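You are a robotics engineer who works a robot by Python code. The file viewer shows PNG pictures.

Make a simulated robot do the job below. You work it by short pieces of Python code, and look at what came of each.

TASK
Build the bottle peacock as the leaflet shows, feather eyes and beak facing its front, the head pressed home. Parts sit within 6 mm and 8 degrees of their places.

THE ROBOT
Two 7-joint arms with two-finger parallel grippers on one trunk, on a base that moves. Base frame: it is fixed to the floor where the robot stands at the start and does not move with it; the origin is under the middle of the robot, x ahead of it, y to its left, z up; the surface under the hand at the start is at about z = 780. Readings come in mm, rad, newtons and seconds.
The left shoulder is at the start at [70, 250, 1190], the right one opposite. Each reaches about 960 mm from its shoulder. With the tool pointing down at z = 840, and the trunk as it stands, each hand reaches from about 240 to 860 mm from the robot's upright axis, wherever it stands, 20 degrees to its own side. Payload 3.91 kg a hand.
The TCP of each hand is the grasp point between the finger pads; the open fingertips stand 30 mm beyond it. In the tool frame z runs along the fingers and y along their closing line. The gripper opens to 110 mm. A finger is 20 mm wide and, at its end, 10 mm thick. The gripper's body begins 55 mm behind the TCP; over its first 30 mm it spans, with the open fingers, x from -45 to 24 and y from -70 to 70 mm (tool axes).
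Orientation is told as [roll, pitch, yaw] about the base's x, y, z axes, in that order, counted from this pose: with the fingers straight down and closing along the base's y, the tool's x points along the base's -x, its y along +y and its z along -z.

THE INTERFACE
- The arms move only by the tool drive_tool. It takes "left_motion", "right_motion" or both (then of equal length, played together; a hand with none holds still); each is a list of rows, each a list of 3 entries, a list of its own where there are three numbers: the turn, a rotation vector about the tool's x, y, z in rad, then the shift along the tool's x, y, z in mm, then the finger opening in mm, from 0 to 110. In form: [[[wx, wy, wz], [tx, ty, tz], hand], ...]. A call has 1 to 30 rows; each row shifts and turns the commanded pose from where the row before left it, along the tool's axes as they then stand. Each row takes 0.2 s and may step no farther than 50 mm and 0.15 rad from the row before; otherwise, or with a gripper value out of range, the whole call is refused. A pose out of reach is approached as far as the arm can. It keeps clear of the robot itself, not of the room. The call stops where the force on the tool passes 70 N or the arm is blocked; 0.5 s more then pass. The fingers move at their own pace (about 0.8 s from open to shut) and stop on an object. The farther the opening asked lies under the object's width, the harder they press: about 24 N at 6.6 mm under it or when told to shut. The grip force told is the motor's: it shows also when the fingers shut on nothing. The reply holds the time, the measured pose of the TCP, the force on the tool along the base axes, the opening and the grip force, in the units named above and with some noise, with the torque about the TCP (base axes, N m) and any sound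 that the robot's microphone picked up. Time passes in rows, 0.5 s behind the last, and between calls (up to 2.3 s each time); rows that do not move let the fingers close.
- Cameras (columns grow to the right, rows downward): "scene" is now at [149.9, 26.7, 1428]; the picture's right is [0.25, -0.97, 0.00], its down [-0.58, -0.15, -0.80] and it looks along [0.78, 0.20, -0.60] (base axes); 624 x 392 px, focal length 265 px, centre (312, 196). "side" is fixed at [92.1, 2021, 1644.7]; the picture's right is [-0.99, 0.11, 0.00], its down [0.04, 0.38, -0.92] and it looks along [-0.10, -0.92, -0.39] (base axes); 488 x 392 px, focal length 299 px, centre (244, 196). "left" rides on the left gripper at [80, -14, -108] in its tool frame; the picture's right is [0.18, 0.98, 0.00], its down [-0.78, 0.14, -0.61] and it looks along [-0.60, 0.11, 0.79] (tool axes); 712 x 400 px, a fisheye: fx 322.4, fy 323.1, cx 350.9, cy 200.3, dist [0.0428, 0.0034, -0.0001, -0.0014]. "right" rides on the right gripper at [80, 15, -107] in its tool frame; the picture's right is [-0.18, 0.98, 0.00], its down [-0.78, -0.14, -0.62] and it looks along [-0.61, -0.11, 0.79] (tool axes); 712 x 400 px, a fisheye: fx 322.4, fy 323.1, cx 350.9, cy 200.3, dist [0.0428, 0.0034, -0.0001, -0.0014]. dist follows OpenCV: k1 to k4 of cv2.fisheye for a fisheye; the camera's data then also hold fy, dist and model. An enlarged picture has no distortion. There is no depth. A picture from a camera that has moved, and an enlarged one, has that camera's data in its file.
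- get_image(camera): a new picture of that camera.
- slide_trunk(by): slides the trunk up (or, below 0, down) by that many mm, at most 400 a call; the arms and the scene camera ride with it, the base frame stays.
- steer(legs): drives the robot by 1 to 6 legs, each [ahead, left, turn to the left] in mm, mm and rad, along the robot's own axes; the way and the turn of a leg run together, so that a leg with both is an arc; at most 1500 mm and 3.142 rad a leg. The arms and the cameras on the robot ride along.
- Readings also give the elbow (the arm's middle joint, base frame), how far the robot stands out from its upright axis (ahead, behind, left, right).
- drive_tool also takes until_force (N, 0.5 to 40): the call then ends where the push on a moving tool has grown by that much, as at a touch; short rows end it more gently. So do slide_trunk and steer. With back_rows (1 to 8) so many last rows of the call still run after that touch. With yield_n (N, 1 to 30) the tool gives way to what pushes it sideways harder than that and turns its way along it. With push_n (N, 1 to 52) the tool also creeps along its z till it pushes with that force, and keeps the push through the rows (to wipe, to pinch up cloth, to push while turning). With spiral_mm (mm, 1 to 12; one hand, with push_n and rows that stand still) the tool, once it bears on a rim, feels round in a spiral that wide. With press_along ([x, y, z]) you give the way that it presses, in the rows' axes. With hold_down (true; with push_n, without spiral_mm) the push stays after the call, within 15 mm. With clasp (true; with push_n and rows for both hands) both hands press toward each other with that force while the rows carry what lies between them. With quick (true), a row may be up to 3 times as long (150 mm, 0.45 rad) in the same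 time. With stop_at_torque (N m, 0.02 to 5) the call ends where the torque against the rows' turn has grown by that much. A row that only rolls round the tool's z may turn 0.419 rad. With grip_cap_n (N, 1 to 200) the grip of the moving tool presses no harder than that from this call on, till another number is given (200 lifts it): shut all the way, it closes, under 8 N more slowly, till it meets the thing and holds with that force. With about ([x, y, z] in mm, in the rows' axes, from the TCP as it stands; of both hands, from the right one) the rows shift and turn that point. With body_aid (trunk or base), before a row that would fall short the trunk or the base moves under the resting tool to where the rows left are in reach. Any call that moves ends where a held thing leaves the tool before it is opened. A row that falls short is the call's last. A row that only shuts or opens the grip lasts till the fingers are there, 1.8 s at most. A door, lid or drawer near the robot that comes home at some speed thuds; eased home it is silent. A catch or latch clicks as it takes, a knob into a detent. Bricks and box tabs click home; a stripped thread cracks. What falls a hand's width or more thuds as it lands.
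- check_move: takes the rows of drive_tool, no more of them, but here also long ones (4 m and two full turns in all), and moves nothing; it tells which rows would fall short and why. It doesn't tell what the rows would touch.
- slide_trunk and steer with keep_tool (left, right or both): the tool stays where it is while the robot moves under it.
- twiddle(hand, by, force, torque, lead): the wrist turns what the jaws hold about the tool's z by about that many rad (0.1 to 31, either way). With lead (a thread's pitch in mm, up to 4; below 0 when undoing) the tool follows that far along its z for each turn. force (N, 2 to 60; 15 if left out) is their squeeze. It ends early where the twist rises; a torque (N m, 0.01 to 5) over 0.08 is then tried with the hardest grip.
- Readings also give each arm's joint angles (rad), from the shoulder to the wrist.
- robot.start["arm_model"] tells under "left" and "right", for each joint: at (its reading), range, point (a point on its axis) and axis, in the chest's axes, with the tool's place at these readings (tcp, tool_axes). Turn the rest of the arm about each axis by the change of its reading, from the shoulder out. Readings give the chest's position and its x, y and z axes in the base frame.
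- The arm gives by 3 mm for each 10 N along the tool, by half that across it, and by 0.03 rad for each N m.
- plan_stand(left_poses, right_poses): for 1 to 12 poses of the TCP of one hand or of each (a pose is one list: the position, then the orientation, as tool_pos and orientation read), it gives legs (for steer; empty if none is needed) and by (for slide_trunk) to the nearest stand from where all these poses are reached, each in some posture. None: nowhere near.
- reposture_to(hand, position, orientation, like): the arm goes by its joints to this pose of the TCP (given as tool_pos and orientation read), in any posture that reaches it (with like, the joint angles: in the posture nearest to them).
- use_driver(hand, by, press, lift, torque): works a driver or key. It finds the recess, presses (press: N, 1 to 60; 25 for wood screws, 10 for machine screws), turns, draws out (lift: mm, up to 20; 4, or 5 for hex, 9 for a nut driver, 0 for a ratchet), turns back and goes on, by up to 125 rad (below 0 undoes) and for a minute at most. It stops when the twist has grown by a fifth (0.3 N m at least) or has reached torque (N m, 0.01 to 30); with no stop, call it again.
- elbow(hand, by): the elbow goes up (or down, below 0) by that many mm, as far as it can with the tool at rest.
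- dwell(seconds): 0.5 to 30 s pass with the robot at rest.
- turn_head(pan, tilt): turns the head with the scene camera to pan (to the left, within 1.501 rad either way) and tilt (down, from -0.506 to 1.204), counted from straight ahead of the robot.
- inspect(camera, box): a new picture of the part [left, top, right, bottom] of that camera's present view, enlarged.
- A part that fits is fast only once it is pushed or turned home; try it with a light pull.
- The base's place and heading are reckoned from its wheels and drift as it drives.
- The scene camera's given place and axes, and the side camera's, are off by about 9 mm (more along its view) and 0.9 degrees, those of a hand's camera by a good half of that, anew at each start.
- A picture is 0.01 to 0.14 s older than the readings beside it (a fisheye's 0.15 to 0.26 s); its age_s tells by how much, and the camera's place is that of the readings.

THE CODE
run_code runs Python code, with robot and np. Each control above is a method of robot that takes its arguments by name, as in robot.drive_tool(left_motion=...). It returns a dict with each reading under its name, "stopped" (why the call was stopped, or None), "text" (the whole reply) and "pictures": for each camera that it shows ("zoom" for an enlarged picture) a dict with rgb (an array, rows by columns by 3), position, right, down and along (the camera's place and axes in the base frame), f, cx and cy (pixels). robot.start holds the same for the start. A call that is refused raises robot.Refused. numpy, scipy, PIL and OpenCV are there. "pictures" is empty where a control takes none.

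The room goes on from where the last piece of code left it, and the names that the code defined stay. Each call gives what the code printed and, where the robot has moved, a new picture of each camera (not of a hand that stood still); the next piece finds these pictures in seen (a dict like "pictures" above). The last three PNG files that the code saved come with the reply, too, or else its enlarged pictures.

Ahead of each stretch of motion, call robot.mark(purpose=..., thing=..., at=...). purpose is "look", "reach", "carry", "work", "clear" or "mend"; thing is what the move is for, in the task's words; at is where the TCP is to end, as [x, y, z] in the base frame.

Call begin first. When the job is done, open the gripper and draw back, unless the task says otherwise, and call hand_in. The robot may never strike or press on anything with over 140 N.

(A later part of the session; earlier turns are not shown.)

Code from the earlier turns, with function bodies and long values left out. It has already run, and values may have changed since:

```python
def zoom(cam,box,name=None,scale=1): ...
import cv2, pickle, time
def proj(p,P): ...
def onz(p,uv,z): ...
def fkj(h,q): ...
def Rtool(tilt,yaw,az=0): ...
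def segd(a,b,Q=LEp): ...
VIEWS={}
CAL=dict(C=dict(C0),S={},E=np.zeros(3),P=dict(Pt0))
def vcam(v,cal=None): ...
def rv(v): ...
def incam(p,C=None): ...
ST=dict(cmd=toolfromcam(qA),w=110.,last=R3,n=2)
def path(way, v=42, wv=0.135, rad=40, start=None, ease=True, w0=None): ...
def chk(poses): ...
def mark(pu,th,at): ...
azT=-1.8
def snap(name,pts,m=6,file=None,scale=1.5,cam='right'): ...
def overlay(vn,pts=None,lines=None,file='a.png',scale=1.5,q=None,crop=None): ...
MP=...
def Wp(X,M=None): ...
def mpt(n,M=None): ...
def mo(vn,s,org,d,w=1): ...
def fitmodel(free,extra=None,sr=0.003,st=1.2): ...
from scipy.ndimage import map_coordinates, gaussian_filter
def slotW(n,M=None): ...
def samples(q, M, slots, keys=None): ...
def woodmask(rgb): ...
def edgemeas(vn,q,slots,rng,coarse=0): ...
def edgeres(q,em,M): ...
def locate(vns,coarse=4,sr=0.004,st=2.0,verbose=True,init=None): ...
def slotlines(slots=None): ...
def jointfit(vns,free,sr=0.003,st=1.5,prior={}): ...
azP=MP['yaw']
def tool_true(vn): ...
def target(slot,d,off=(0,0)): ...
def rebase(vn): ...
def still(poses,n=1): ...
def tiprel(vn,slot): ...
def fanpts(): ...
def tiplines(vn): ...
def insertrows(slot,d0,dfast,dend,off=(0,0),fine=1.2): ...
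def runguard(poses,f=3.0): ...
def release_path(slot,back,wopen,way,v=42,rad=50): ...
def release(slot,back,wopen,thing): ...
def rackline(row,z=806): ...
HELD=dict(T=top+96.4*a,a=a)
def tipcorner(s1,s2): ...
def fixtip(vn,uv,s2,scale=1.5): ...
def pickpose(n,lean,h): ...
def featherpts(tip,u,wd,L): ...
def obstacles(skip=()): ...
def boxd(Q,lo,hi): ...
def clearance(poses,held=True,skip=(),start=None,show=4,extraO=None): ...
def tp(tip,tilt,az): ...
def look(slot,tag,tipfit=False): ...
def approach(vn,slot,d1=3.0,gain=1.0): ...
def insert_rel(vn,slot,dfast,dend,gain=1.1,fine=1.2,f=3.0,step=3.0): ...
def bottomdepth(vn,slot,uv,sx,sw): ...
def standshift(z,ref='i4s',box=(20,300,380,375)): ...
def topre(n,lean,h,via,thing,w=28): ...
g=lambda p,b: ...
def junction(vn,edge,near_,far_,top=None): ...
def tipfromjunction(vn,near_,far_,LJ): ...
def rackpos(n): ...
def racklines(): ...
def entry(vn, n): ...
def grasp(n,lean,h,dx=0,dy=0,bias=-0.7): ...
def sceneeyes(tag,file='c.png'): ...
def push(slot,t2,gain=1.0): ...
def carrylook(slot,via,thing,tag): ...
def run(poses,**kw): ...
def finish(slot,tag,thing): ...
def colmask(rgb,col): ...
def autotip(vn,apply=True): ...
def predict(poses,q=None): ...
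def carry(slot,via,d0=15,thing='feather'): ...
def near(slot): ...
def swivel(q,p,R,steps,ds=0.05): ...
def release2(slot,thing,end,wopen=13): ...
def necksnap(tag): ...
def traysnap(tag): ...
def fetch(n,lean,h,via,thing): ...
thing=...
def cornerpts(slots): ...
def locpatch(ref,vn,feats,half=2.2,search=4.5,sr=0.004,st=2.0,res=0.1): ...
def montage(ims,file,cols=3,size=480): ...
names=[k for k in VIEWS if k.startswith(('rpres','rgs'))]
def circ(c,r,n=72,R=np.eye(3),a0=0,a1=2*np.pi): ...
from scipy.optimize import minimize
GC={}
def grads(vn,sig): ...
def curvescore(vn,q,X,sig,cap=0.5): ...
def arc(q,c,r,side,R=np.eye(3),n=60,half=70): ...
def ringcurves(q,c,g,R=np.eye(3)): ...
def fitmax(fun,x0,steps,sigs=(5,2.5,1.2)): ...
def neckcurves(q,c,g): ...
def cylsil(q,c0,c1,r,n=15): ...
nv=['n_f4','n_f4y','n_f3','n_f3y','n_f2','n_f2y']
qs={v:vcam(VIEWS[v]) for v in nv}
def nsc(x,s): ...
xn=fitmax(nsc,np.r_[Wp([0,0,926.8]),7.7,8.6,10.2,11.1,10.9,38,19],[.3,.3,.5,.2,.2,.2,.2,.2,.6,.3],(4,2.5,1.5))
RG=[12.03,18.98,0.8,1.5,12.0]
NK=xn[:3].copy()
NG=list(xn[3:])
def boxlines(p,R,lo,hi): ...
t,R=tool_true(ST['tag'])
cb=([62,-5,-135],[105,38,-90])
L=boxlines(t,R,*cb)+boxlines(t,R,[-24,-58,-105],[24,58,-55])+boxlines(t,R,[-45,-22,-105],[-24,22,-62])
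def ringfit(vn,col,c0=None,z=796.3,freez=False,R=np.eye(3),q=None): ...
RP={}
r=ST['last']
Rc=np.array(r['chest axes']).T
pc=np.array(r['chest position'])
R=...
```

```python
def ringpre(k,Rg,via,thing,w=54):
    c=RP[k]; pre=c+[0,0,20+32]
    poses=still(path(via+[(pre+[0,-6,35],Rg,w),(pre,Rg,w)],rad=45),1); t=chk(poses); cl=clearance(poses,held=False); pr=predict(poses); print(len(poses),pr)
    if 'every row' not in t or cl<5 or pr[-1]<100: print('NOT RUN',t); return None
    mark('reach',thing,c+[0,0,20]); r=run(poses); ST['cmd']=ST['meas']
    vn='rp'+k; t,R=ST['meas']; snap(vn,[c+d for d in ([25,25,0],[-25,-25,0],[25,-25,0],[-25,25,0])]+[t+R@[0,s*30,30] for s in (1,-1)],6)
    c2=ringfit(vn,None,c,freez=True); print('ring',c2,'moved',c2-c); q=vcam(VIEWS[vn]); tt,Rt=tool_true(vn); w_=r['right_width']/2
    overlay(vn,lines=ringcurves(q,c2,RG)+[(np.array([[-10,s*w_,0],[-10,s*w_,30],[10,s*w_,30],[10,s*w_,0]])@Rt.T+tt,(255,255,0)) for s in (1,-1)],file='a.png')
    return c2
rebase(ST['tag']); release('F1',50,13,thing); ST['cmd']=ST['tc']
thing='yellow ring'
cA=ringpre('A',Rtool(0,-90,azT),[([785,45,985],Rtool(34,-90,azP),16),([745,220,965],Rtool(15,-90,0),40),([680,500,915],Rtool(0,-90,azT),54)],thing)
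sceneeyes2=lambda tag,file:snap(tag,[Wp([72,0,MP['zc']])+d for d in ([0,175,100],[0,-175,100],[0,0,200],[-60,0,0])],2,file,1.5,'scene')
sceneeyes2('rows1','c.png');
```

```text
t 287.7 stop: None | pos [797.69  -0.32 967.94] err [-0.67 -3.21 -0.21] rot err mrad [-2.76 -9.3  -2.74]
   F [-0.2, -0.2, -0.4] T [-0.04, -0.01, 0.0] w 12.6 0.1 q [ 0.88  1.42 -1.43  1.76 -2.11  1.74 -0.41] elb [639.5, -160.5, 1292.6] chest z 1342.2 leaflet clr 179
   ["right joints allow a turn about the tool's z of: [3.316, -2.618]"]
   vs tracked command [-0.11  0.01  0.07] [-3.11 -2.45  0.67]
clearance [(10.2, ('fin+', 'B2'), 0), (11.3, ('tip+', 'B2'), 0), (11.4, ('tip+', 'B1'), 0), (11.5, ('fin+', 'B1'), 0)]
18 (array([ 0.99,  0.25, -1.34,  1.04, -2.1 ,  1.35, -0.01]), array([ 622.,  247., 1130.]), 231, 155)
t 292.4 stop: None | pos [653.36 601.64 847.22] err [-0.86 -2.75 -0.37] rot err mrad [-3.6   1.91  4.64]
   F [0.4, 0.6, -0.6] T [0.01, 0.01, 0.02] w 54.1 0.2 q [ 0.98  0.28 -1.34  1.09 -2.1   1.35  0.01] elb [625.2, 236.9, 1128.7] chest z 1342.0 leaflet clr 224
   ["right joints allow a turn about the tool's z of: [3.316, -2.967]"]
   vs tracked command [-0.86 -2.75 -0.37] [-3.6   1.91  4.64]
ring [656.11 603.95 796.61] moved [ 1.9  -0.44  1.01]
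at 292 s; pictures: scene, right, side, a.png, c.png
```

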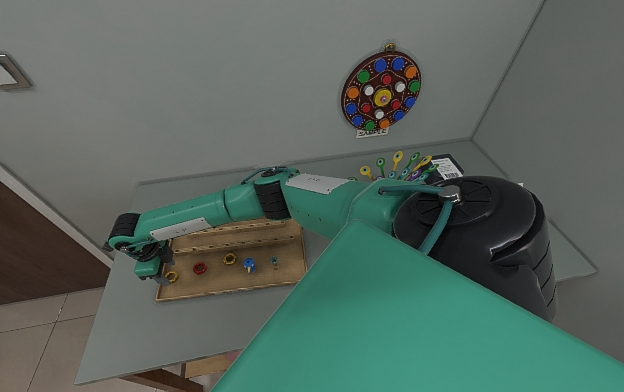

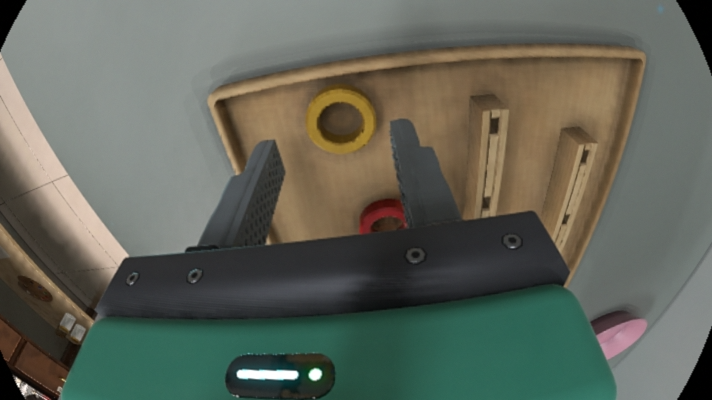

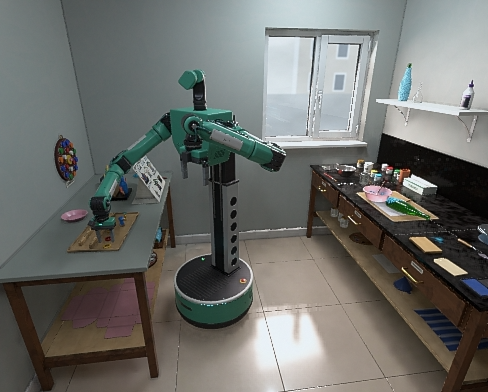

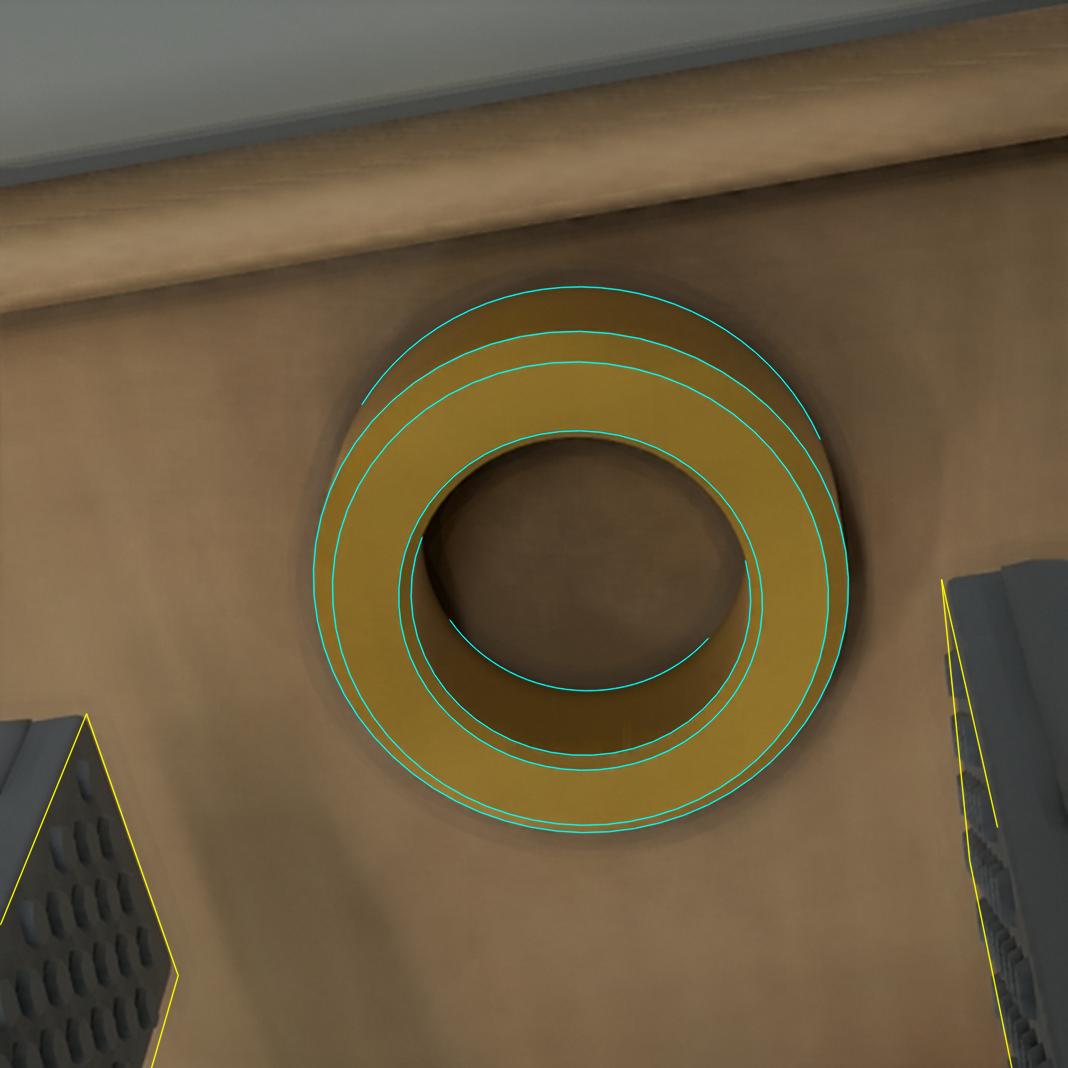

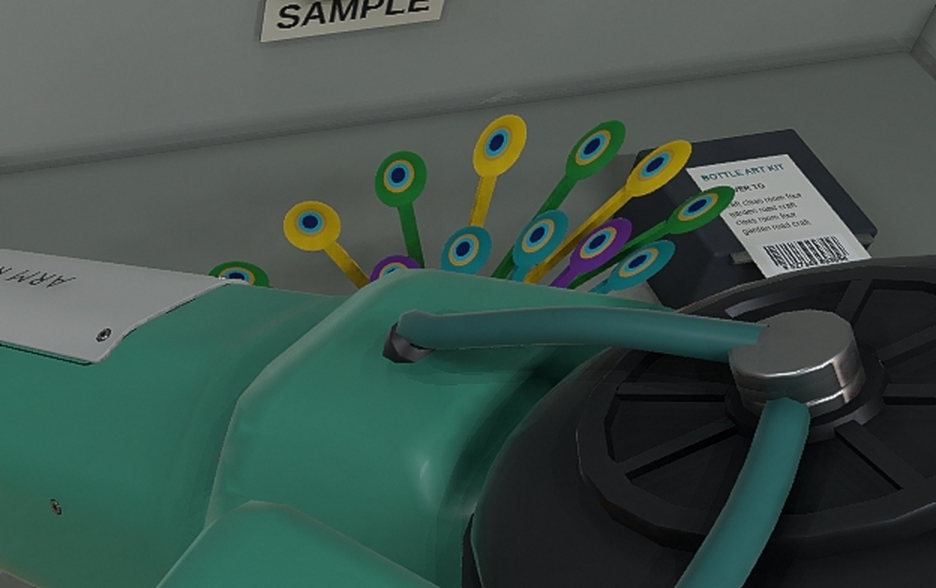

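```python
RT=np.diag([1.,-1,-1])   # ring frame (z up) in the tool frame
def ringinhand(vn,c0,file='b.png'):
    t,R=ST['meas']; snap(vn,[t+R@(c0+d) for d in np.array([[25,25,0],[-25,-25,0],[25,-25,12],[-25,25,12]])],6)
    qi=incam(VIEWS[vn]['p']); d=(qi['position']-c0)/np.linalg.norm(qi['position']-c0)
    sc=lambda c,R_,s:sum(curvescore(vn,qi,X,s) for X in ringcurves(qi,c,RG,R_))
    _,i,j=max((sc(c0+[i,j,0],RT,4),i,j) for i in np.arange(-6,6.1,0.6) for j in np.arange(-3,3.1,0.6)); c0=c0+[i,j,0]
    f=lambda x:(c0+np.r_[x[:2],0]+x[2]*d,rv(np.r_[x[3:5],0])@RT)
    x=fitmax(lambda x,s:sc(*f(x),s),np.zeros(5),[.4,.4,2,.02,.02],(3,2,1.2)); c,R_=f(x)
    print('ring top centre in tool',c,'tilt deg',np.degrees(x[3:5])); overlay(vn,lines=ringcurves(qi,c,RG,R_),file=file,q=qi)
    return c,R_
def ringgrasp(c,Rg,tag):
    pg=c+[0,0,20.3]
    r=run(path([(pg+[0,0,10],Rg,50),(pg,Rg,46)],v=14,rad=6)+[(pg,Rg,0)]); ST['cmd']=ST['tc']
    c_,R_=ringinhand(tag,np.array([0,0,20.3])); HELD.clear(); HELD.update(c=c_,R=R_,n='ring'); return r
r=ringgrasp(cA,Rtool(0,-90,azT),'rgA')
def ringpose(bottom,yaw):
    # tool pose that puts the held ring level, the centre of its underside at 'bottom'
    R=Rtool(0,yaw); a=R@HELD['R'][:,2]; ax=np.cross(a,[0,0,1.]); R=rv(ax)@R
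    return np.array(bottom,float)-R@(HELD['c']-12*HELD['R'][:,2]),R
for yaw in (0,-10,-20,-30,-40):
    p,R=ringpose(NK-[0,0,38.2],yaw); p1,R1=ringpose(NK+[0,0,10],yaw); print(yaw,p,end=' '); clearance([(p,R,46)],held=False,start=(p1,R1),show=5)
```

```text
t 294.4 stop: None | pos [655.56 606.75 815.79] err [-0.56  2.8  -1.11] rot err mrad [ 5.18 -5.58 -5.48]
   F [-0.2, -0.3, 0.3] T [-0.01, 0.05, -0.04] w 36.4 24.3 q [ 0.96  0.24 -1.35  0.99 -2.12  1.29 -0.02] elb [611.8, 248.3, 1117.9] chest z 1342.0 leaflet clr 229
   ["right joints allow a turn about the tool's z of: [3.316, -2.967]"]
   vs tracked command [-1.25  0.66 -1.4 ] [ 2.47 -4.15 -2.  ]
ring top centre in tool [ 0.34 -0.23 21.41] tilt deg [ 0.43 -0.2 ]
0 [ 745.17 -136.69  922.18] clearance [(2.9, ('tip-', 'bottle'), 0), (3.3, ('tip+', 'bottle'), 0), (12.0, ('fin+', 'bottle'), 0), (12.1, ('fin-', 'bottle'), 0), (14.3, ('motor', 'F3'), 0)]
-10 [ 745.18 -136.76  922.18] clearance [(3.0, ('tip-', 'bottle'), 0), (3.2, ('tip+', 'bottle'), 0), (11.9, ('fin+', 'bottle'), 0), (12.2, ('fin-', 'bottle'), 0), (14.2, ('motor', 'F3'), 0)]
-20 [ 745.17 -136.83  922.18] clearance [(2.9, ('tip-', 'bottle'), 0), (3.3, ('tip+', 'bottle'), 0), (11.9, ('fin+', 'bottle'), 0), (12.2, ('fin-', 'bottle'), 0), (17.2, ('motor', 'F4'), 0)]
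-30 [ 745.15 -136.9   922.18] clearance [(3.1, ('tip+', 'bottle'), 0), (3.2, ('tip-', 'bottle'), 0), (9.7, ('body', 'F3'), 0), (11.8, ('fin+', 'bottle'), 0), (12.3, ('fin-', 'bottle'), 0)]
-40 [ 745.12 -136.97  922.18] clearance [(2.8, ('body', 'F3'), 0), (3.0, ('tip-', 'bottle'), 0), (3.3, ('tip+', 'bottle'), 0), (11.9, ('fin+', 'bottle'), 0), (12.2, ('fin-', 'bottle'), 0)]
at 294 s; pictures: scene, right, side, b.png
```

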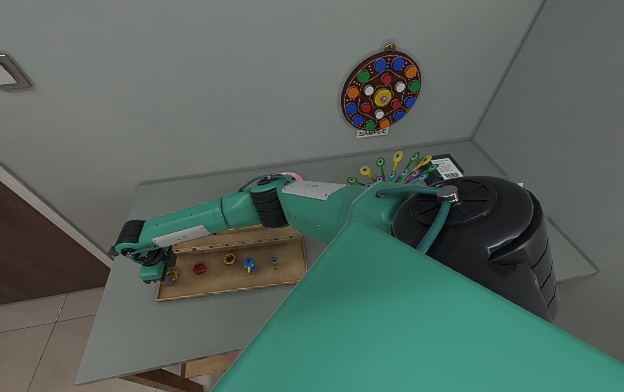

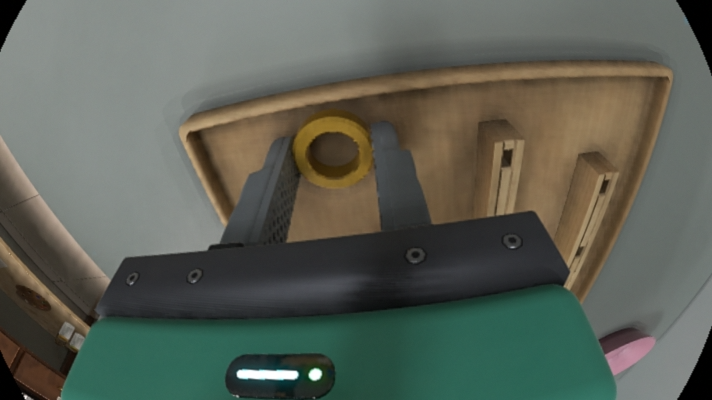

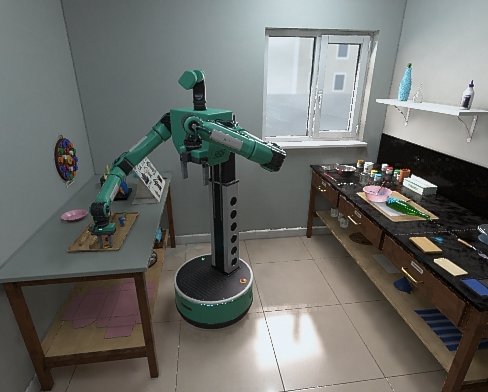

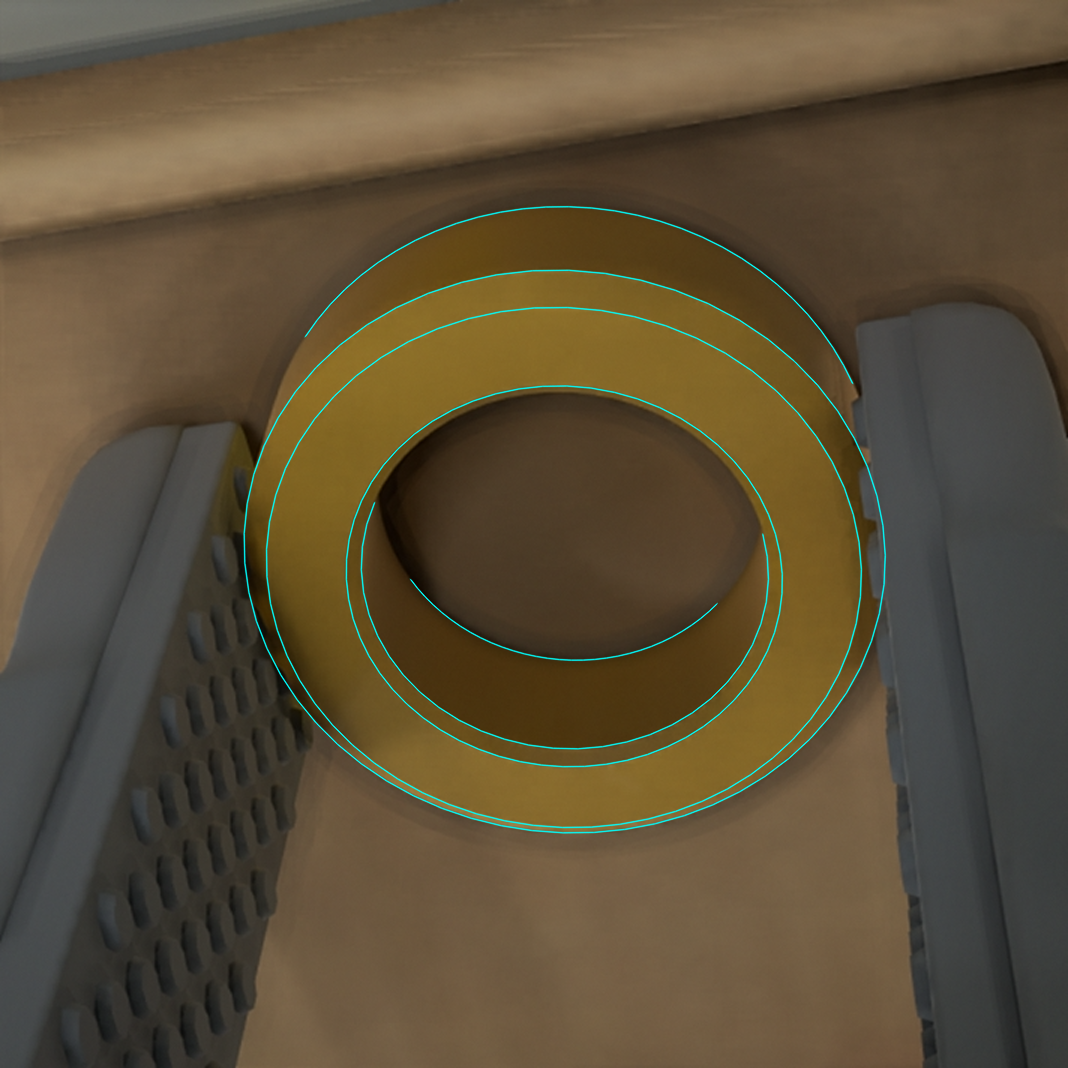

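```python
YAW=-15
def ringcarry(via,thing,tag,nring):
    p0,R0=ST['cmd']; a=[(p0+[0,0,z],R0,0) for z in (6,22)]
    pe,Re=ringpose(NK+[0,0,9],YAW)
    b=path(via+[(pe+[0,40,24],Re,0),(pe+[0,0,16],Re,0),(pe,Re,0)],start=a[-1][:2],v=42,rad=25,w0=0)
    poses=still(a+b,2); print(len(poses)); cl=clearance(poses,held=False); t=chk(poses) if len(poses)<=30 else 'too long'; pr=predict(poses); print('arm',pr)
    if 'every row' not in t or cl<7 or pr[-1]<100: print('NOT RUN',t); return None
    mark('carry',thing,ringpose(NK-[0,0,38.2-12*nring],YAW)[0]); r=run(poses)
    c_,R_=ringinhand(tag+'h',HELD['c']); HELD.update(c=c_,R=R_)
    t,R=ST['meas']; snap(tag,[t+R@(HELD['c']+d) for d in np.array([[-20,20,0],[-20,-20,0]])]+[NK+[0,0,-38]+d for d in np.array([[-22,22,0],[-22,-22,0]])],8)
    return r
r=ringcarry([([690,490,895],Rtool(0,-75),0),([745,170,985],Rtool(0,-25),0)],thing,'ra',0)
if r:
    q=vcam(VIEWS['ra']); overlay('ra',lines=neckcurves(q,NK,NG),file='a.png')
```

```text
24
clearance [(13.3, ('tip-', 'bottle'), 21), (13.4, ('tip+', 'bottle'), 21), (26.5, ('cam', 'leaflet'), 22), (37.6, ('motor', 'B4'), 21)]
arm (array([ 0.84,  1.94, -1.65,  1.81, -1.45,  0.76, -2.32]), array([ 518., -259., 1425.]), 173, 157)
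t 300.1 stop: None | pos [ 745.93 -138.2   967.57] err [ 0.75 -1.41 -1.81] rot err mrad [-2.1   0.21 -2.  ]
   F [-0.3, -0.9, -0.1] T [-0.01, 0.02, -0.03] w 36.4 24.3 q [ 0.85  1.94 -1.67  1.81 -1.46  0.76 -2.33] elb [511.9, -262.1, 1424.9] chest z 1341.0 leaflet clr 172
   ["right joints allow a turn about the tool's z of: [5.411, -0.698]"]
   vs tracked command [ 0.75 -1.41 -1.81] [-2.1   0.21 -2.  ]
ring top centre in tool [ 0.41 -0.2  21.28] tilt deg [ 0.52 -0.04]
at 300 s; pictures: scene, right, side, b.png, a.png
```

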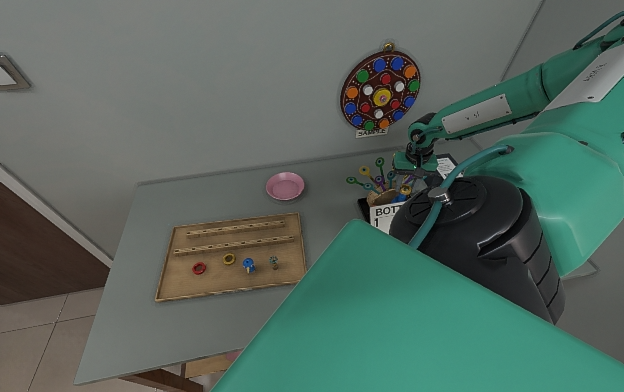

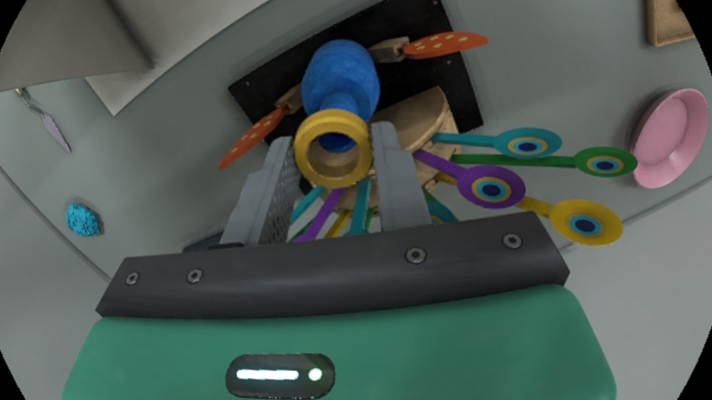

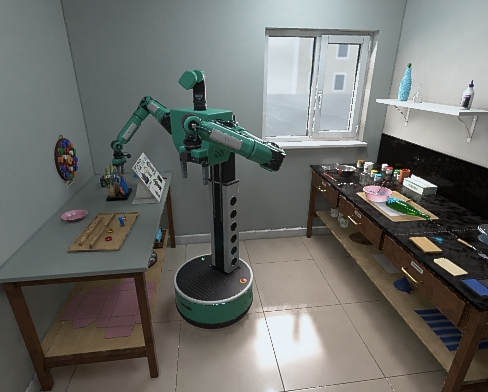

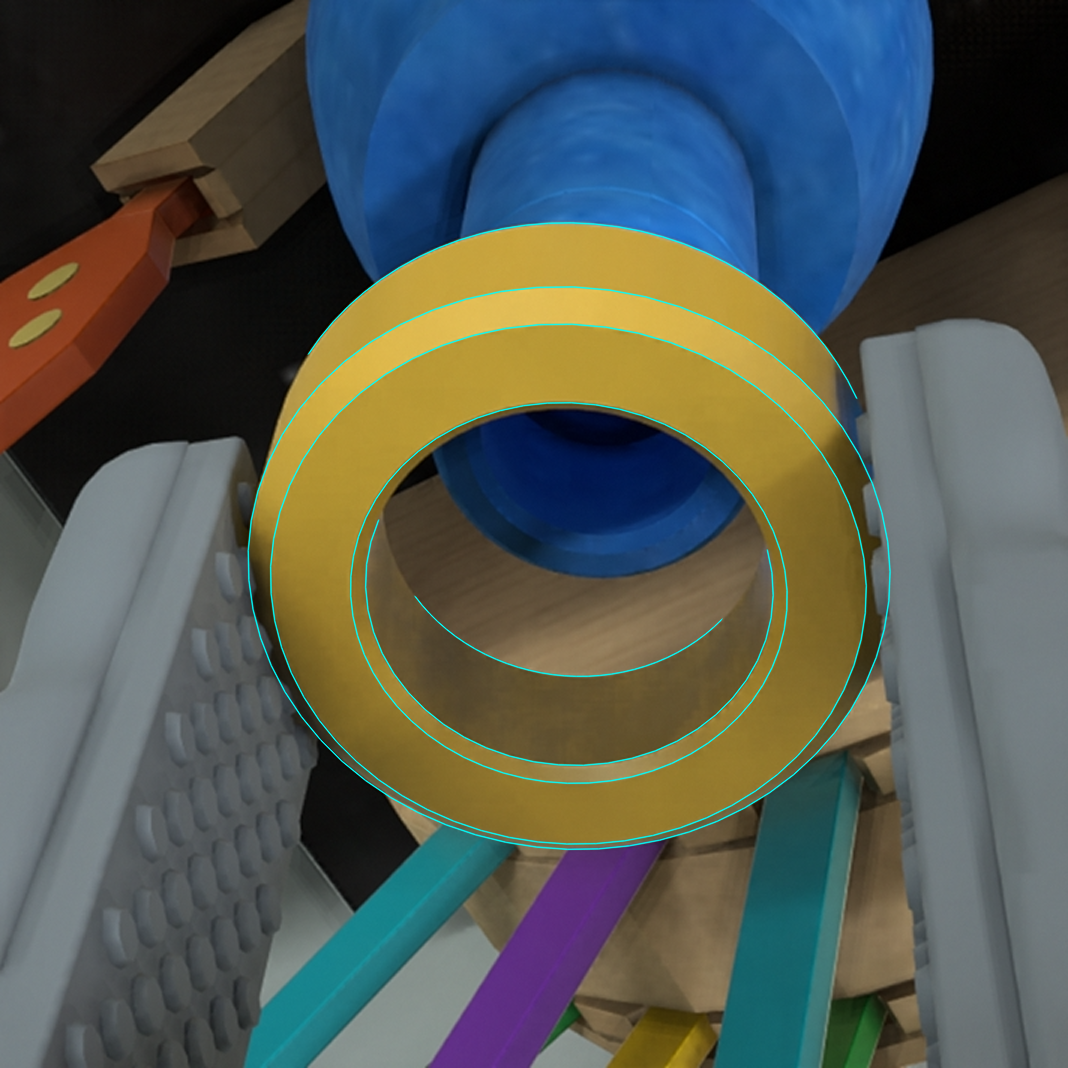

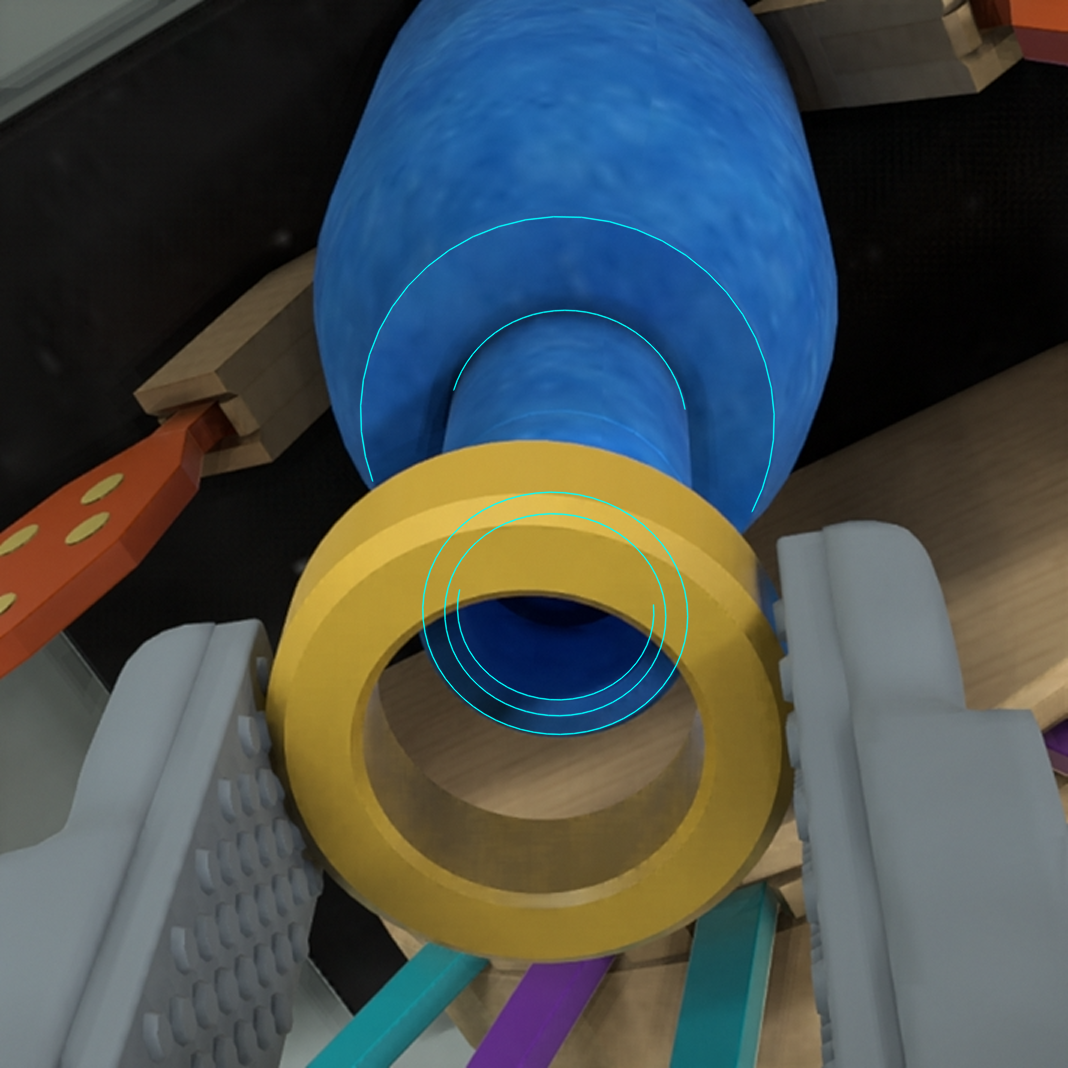

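```python
def necktop(q,c,half=60):
    rb,rti,rto,ro,cz,H,rs=NG
    return [arc(q,c,rti,'far',half=half),arc(q,c,rto+0.05,'far',half=half),arc(q,c-[0,0,rti-rb],rb,'far',half=half)]
def neckbase(q,c):
    rb,rti,rto,ro,cz,H,rs=NG
    return [arc(q,c-[0,0,H],ro,'near',half=75),arc(q,c-[0,0,H],rs,'near',half=105)]+cylsil(q,c-[0,0,18],c-[0,0,36],11.0)
def locneck(vn,curves,rng=4,zs=2.0,file='a.png'):
    stop=VIEWS[vn]['stop']; CAL['S'][stop]=np.zeros(6); q=vcam(VIEWS[vn]); d=(q['position']-NK)/np.linalg.norm(q['position']-NK)
    sc=lambda c,s:sum(curvescore(vn,q,X,s) for X in curves(q,c))
    _,i,j=max((sc(NK+[i,j,0],3.5),i,j) for i in np.arange(-rng,rng+.1,0.5) for j in np.arange(-rng,rng+.1,0.5))
    f=lambda x:NK+np.r_[x[:2],0]+x[2]*d
    x=fitmax(lambda x,s:sc(f(x),s)-0.5*(x[2]/zs)**2,[i,j,0],[.4,.4,2],(3,2,1.3)); c=f(x)
    CAL['S'][stop]=np.r_[0,0,0,NK-c]; q=vcam(VIEWS[vn]); print(vn,'neck seen at',c-NK); overlay(vn,lines=curves(q,NK),file=file)
def ringrel(vn):
    p,R=tool_true(vn); b=p+R@(HELD['c']-12*HELD['R'][:,2]); print('ring underside from neck top',b-NK,'tilt',np.degrees((R@HELD['R'][:,2])[:2])); return b-NK
def ringdown(vn,nring,f=4.0,gain=0.95):
    rel=ringrel(vn); rebase(vn); p0,R0=ST['cmd']; lat=-gain*np.r_[rel[:2],0]; seat=-38.2+12*nring; d=rel[2]; ds=[]
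    if d>3: ds=[d-1,(d+1.5)/2,1.8,0.3]
    else: ds=[d+0.5,d-0.5]
    d=ds[-1]
    while d>-3: d-=1.8; ds.append(d)
    while d>seat+4.01: d=max(d-4,seat+4); ds.append(d)
    while d>seat-3.5: d-=1.3; ds.append(d)
    return runguard([(p0+lat+[0,0,d-rel[2]],R0,0) for d in ds],f)
locneck('ra',lambda q,c:necktop(q,c)+neckbase(q,c)); rel=ringrel('ra')
if np.hypot(*rel[:2])<4 and rel[2]>3:
    mark('work',thing,ringpose(NK-[0,0,38.2],YAW)[0]); ringdown('ra',0)
    snap('ra2',[NK+d for d in np.array([[-22,22,-38],[-22,-22,-38],[15,0,0]])],10)
    locneck('ra2',lambda q,c:necktop(q,c,180),file='b.png'); ringrel('ra2')
```

```text
ra neck seen at [0.03 0.12 0.31]
ring underside from neck top [ 0.38 -1.35  7.5 ] tilt [0.19 0.16]
ring underside from neck top [ 0.38 -1.35  7.5 ] tilt [0.19 0.16]
t 304.0 stop: stopped in row 17 (right hand): the force on the tool changed by as much as was asked; the commanded pose now lies on the row's line, as far along as the tool got | pos [ 746.84 -136.75  927.36] err [1.54 0.08 9.12] rot err mrad [-1.52 -1.89  0.2 ]
   F [-0.2, -3.0, -1.0] T [-0.01, -0.02, 0.0] w 36.4 23.8 q [ 0.82  1.86 -1.72  1.75 -1.47  0.67 -2.3 ] elb [540.9, -249.1, 1404.7] chest z 1340.9 leaflet clr 148
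   ["right joints allow a turn about the tool's z of: [5.236, -0.698]", "stopped in row 17 (right hand): the force on the tool changed by as much as was asked; the commanded pose now lies on the row's line, as far along as the tool got"]
   vs tracked command [ 1.83 -0.95 -0.  ] [-3.1  -1.73 -1.3 ]
ra2 neck seen at [ 1.39 -1.19  0.88]
ring underside from neck top [  1.4   -1.47 -31.46] tilt [0.08 0.25]
at 304 s; pictures: scene, right, side, a.png, b.png
```

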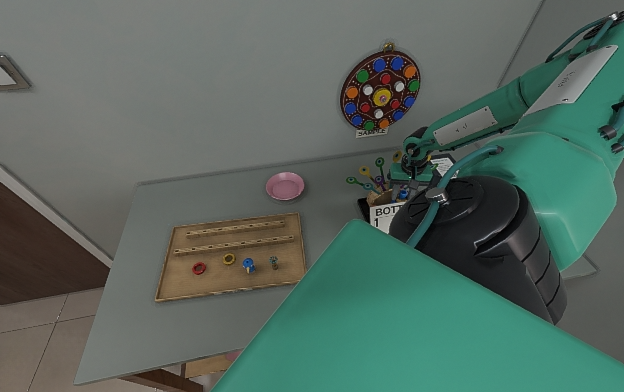

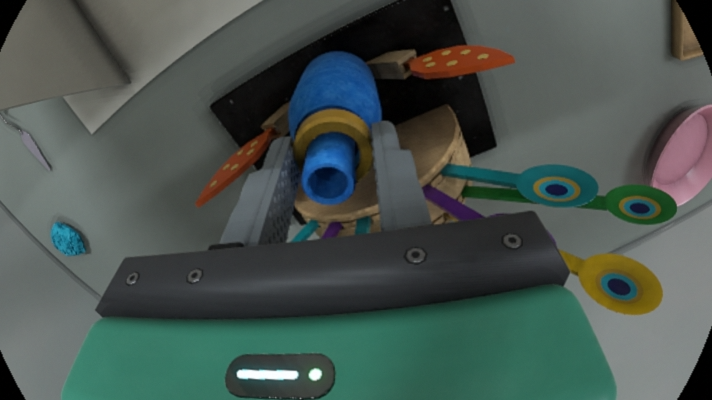

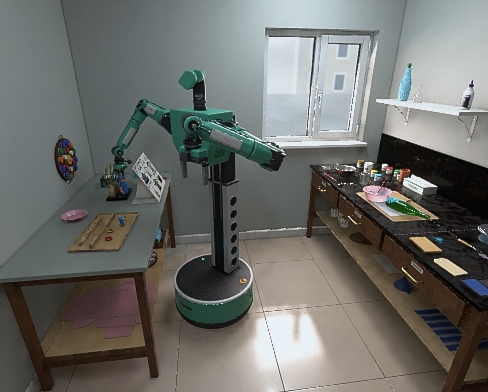

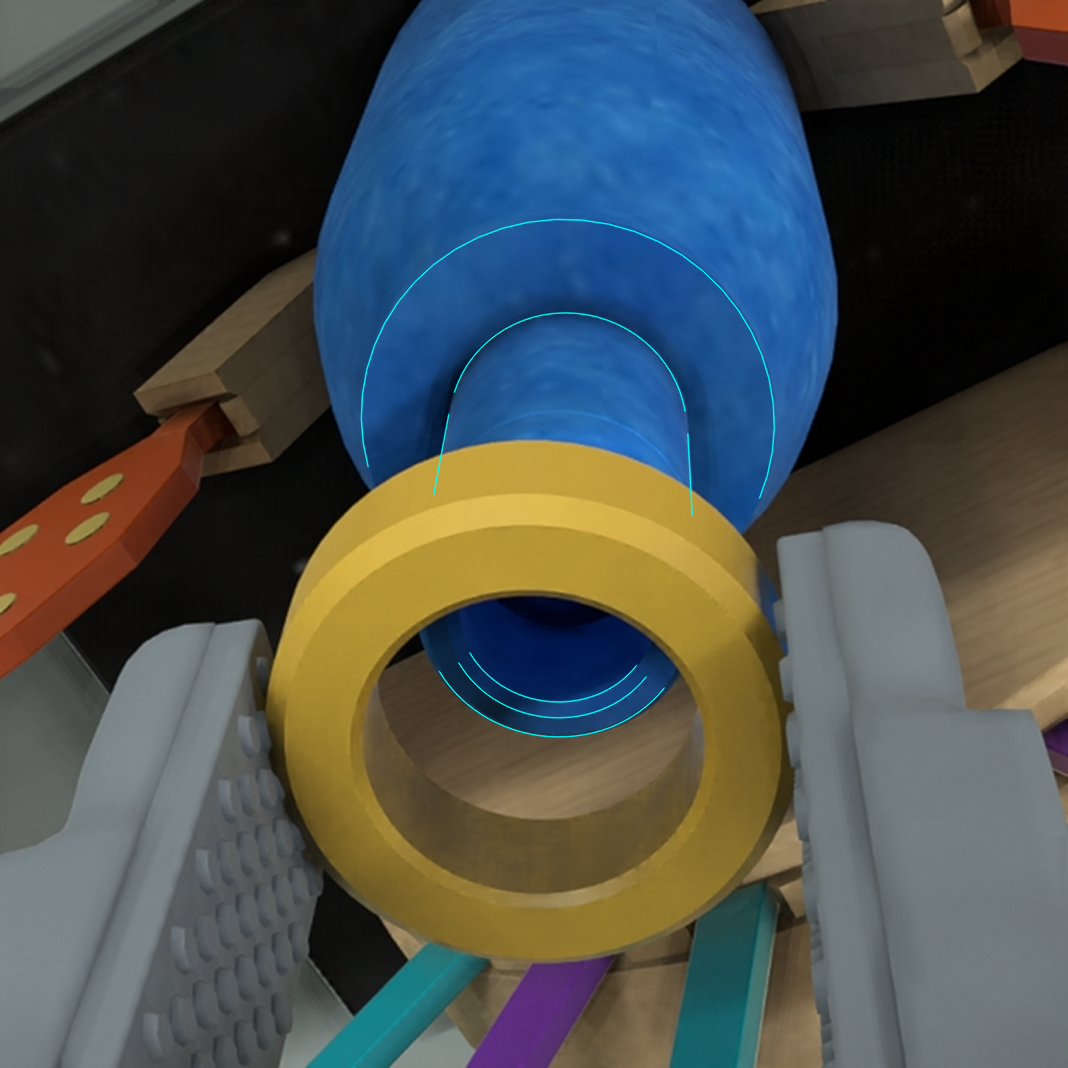

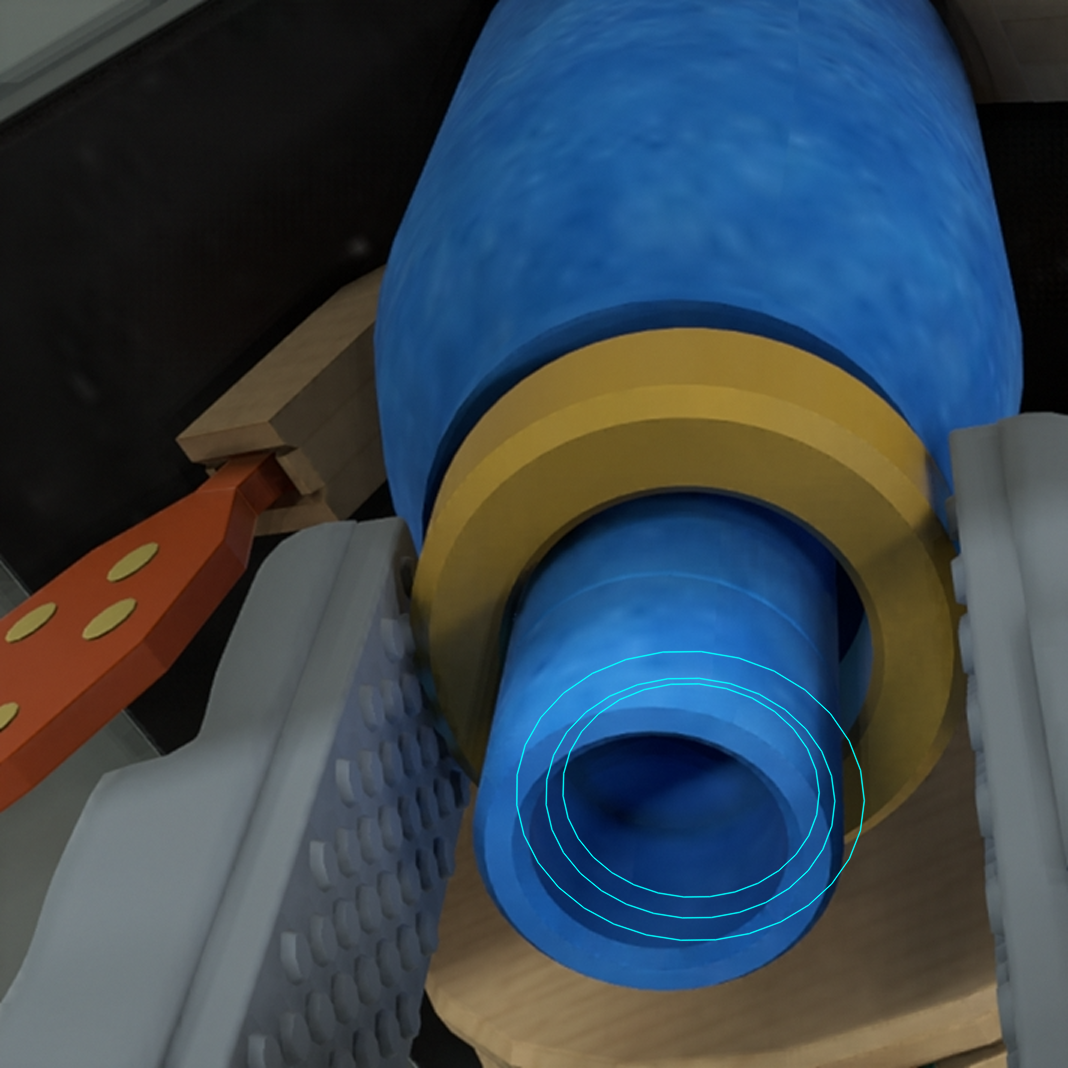

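```python
def setstop(vn,dw):
    stop=VIEWS[vn]['stop']; CAL['S'][stop]=np.zeros(6); p0=vcam(VIEWS[vn])['position']; J=[]
    for i in range(3):
        x=np.zeros(6); x[3+i]=1; CAL['S'][stop]=x; J.append(vcam(VIEWS[vn])['position']-p0)
    CAL['S'][stop]=np.r_[0,0,0,np.linalg.solve(np.array(J).T,dw)]
def locneck(vn,curves,rng=4,zs=2.0,file='a.png'):
    stop=VIEWS[vn]['stop']; CAL['S'][stop]=np.zeros(6); q=vcam(VIEWS[vn]); d=(q['position']-NK)/np.linalg.norm(q['position']-NK)
    sc=lambda c,s:sum(curvescore(vn,q,X,s) for X in curves(q,c))
    _,i,j=max((sc(NK+[i,j,0],3.5),i,j) for i in np.arange(-rng,rng+.1,0.5) for j in np.arange(-rng,rng+.1,0.5))
    f=lambda x:NK+np.r_[x[:2],0]+x[2]*d
    x=fitmax(lambda x,s:sc(f(x),s)-0.5*(x[2]/zs)**2,[i,j,0],[.4,.4,2],(3,2,1.3)); c=f(x)
    setstop(vn,NK-c); q=vcam(VIEWS[vn]); print(vn,'neck seen at',c-NK); overlay(vn,lines=curves(q,NK),file=file)
locneck('ra2',lambda q,c:necktop(q,c,180)+cylsil(q,c-[0,0,2],c-[0,0,14],10.95),file='b.png'); ringrel('ra2')
print(standshift(zoom('side',[60,120,190,230])) if False else '')
```

```text
ra2 neck seen at [ 1.16 -1.07  1.25]
ring underside from neck top [  0.46   1.03 -34.14] tilt [0.08 0.25]
at 304 s; pictures: b.png
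```

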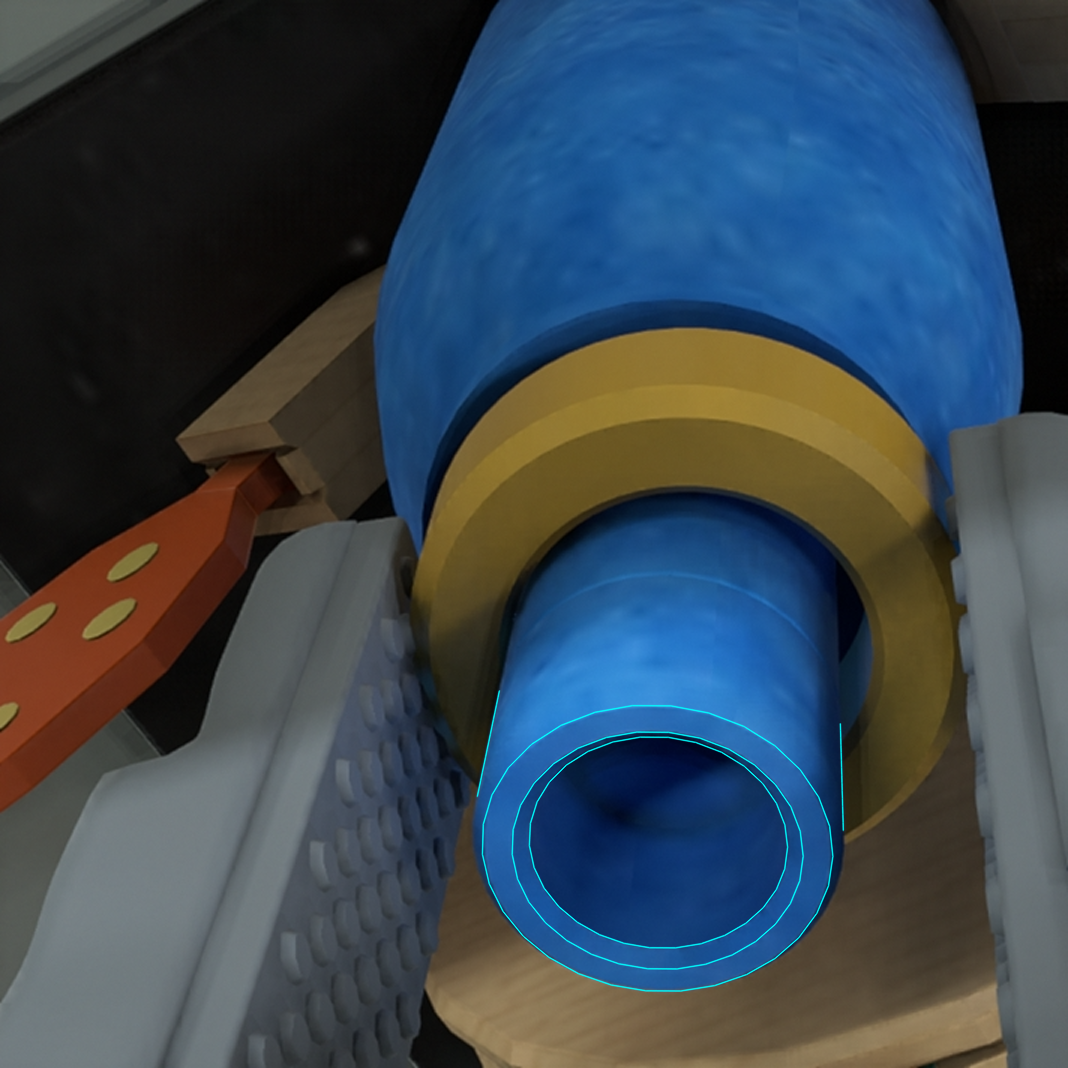

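```python
def ringrelease(vn,nring,thing,settle=True):
    rel=ringrel(vn); rebase(vn); p0,R0=ST['cmd']; seat=-38.2+12*nring; a=[]
    if settle:
        p1=p0+np.r_[-1.1*rel[:2],seat+0.3-rel[2]]; a=[(p0+(p1-p0)*[1,1,0.4],R0,0),(p1,R0,0),(p1,R0,0)]
    else: p1=p0
    a+=[(p1,R0,50)]; top=np.r_[p1[:2],NK[2]+30+16]
    n=int(np.ceil((top[2]-p1[2])/18))+1; s=np.cumsum([0.4]+[1]*(n-1)); s/=s[-1]
    a+=[(p1+(top-p1)*k,R0,50) for k in s]
    mark('clear',thing,top); r=run(a); ST['cmd']=ST['tc']; return r
ringrelease('ra2',0,thing)
snap('ra3',[NK+d for d in np.array([[-22,22,-38],[-22,-22,-38],[15,0,0]])],10,'b.png')
thing='red ring'
cB=ringpre('B',Rtool(0,YAW),[([745,-90,990],Rtool(0,YAW),52),([742,160,985],Rtool(0,YAW),54),([688,440,910],Rtool(0,YAW),54)],thing)
```

```text
ring underside from neck top [  0.46   1.03 -34.14] tilt [0.08 0.25]
t 306.8 stop: None | pos [ 745.12 -136.56  973.33] err [-0.05  0.26  0.36] rot err mrad [-0.16  0.48  6.94]
   F [-0.8, -0.3, 0.3] T [0.01, 0.02, -0.01] w 50.3 0.0 q [ 0.83  1.96 -1.64  1.82 -1.45  0.76 -2.33] elb [512.0, -260.3, 1428.3] chest z 1341.0 leaflet clr 175
   ["right joints allow a turn about the tool's z of: [5.411, -0.698]"]
   vs tracked command [ 0.1   0.73 -0.89] [-2.48 -0.83  5.97]
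clearance [(21.9, ('tip-', 'bottle'), 0), (27.4, ('tip+', 'bottle'), 0), (31.3, ('cam', 'leaflet'), 0), (35.8, ('fin+', 'F3'), 0)]
19 (array([ 0.96,  0.47, -1.39,  1.3 , -2.07,  1.33, -1.29]), array([ 659.,  166., 1135.]), 171, 154)
t 311.5 stop: None | pos [671.37 523.21 850.68] err [ 1.25 -0.5   2.75] rot err mrad [ 0.29 -5.28  1.2 ]
   F [-0.3, 0.0, -0.2] T [0.0, 0.02, -0.03] w 53.4 0.0 q [ 0.98  0.5  -1.42  1.34 -2.06  1.32 -1.27] elb [665.8, 163.9, 1141.6] chest z 1340.9 leaflet clr 174
   ["right joints allow a turn about the tool's z of: [4.712, -1.745]"]
   vs tracked command [ 1.25 -0.5   2.75] [ 0.29 -5.28  1.2 ]
ring [672.77 524.88 796.17] moved [2.64 1.17 0.24]
at 312 s; pictures: scene, right, side, b.png, a.png
```

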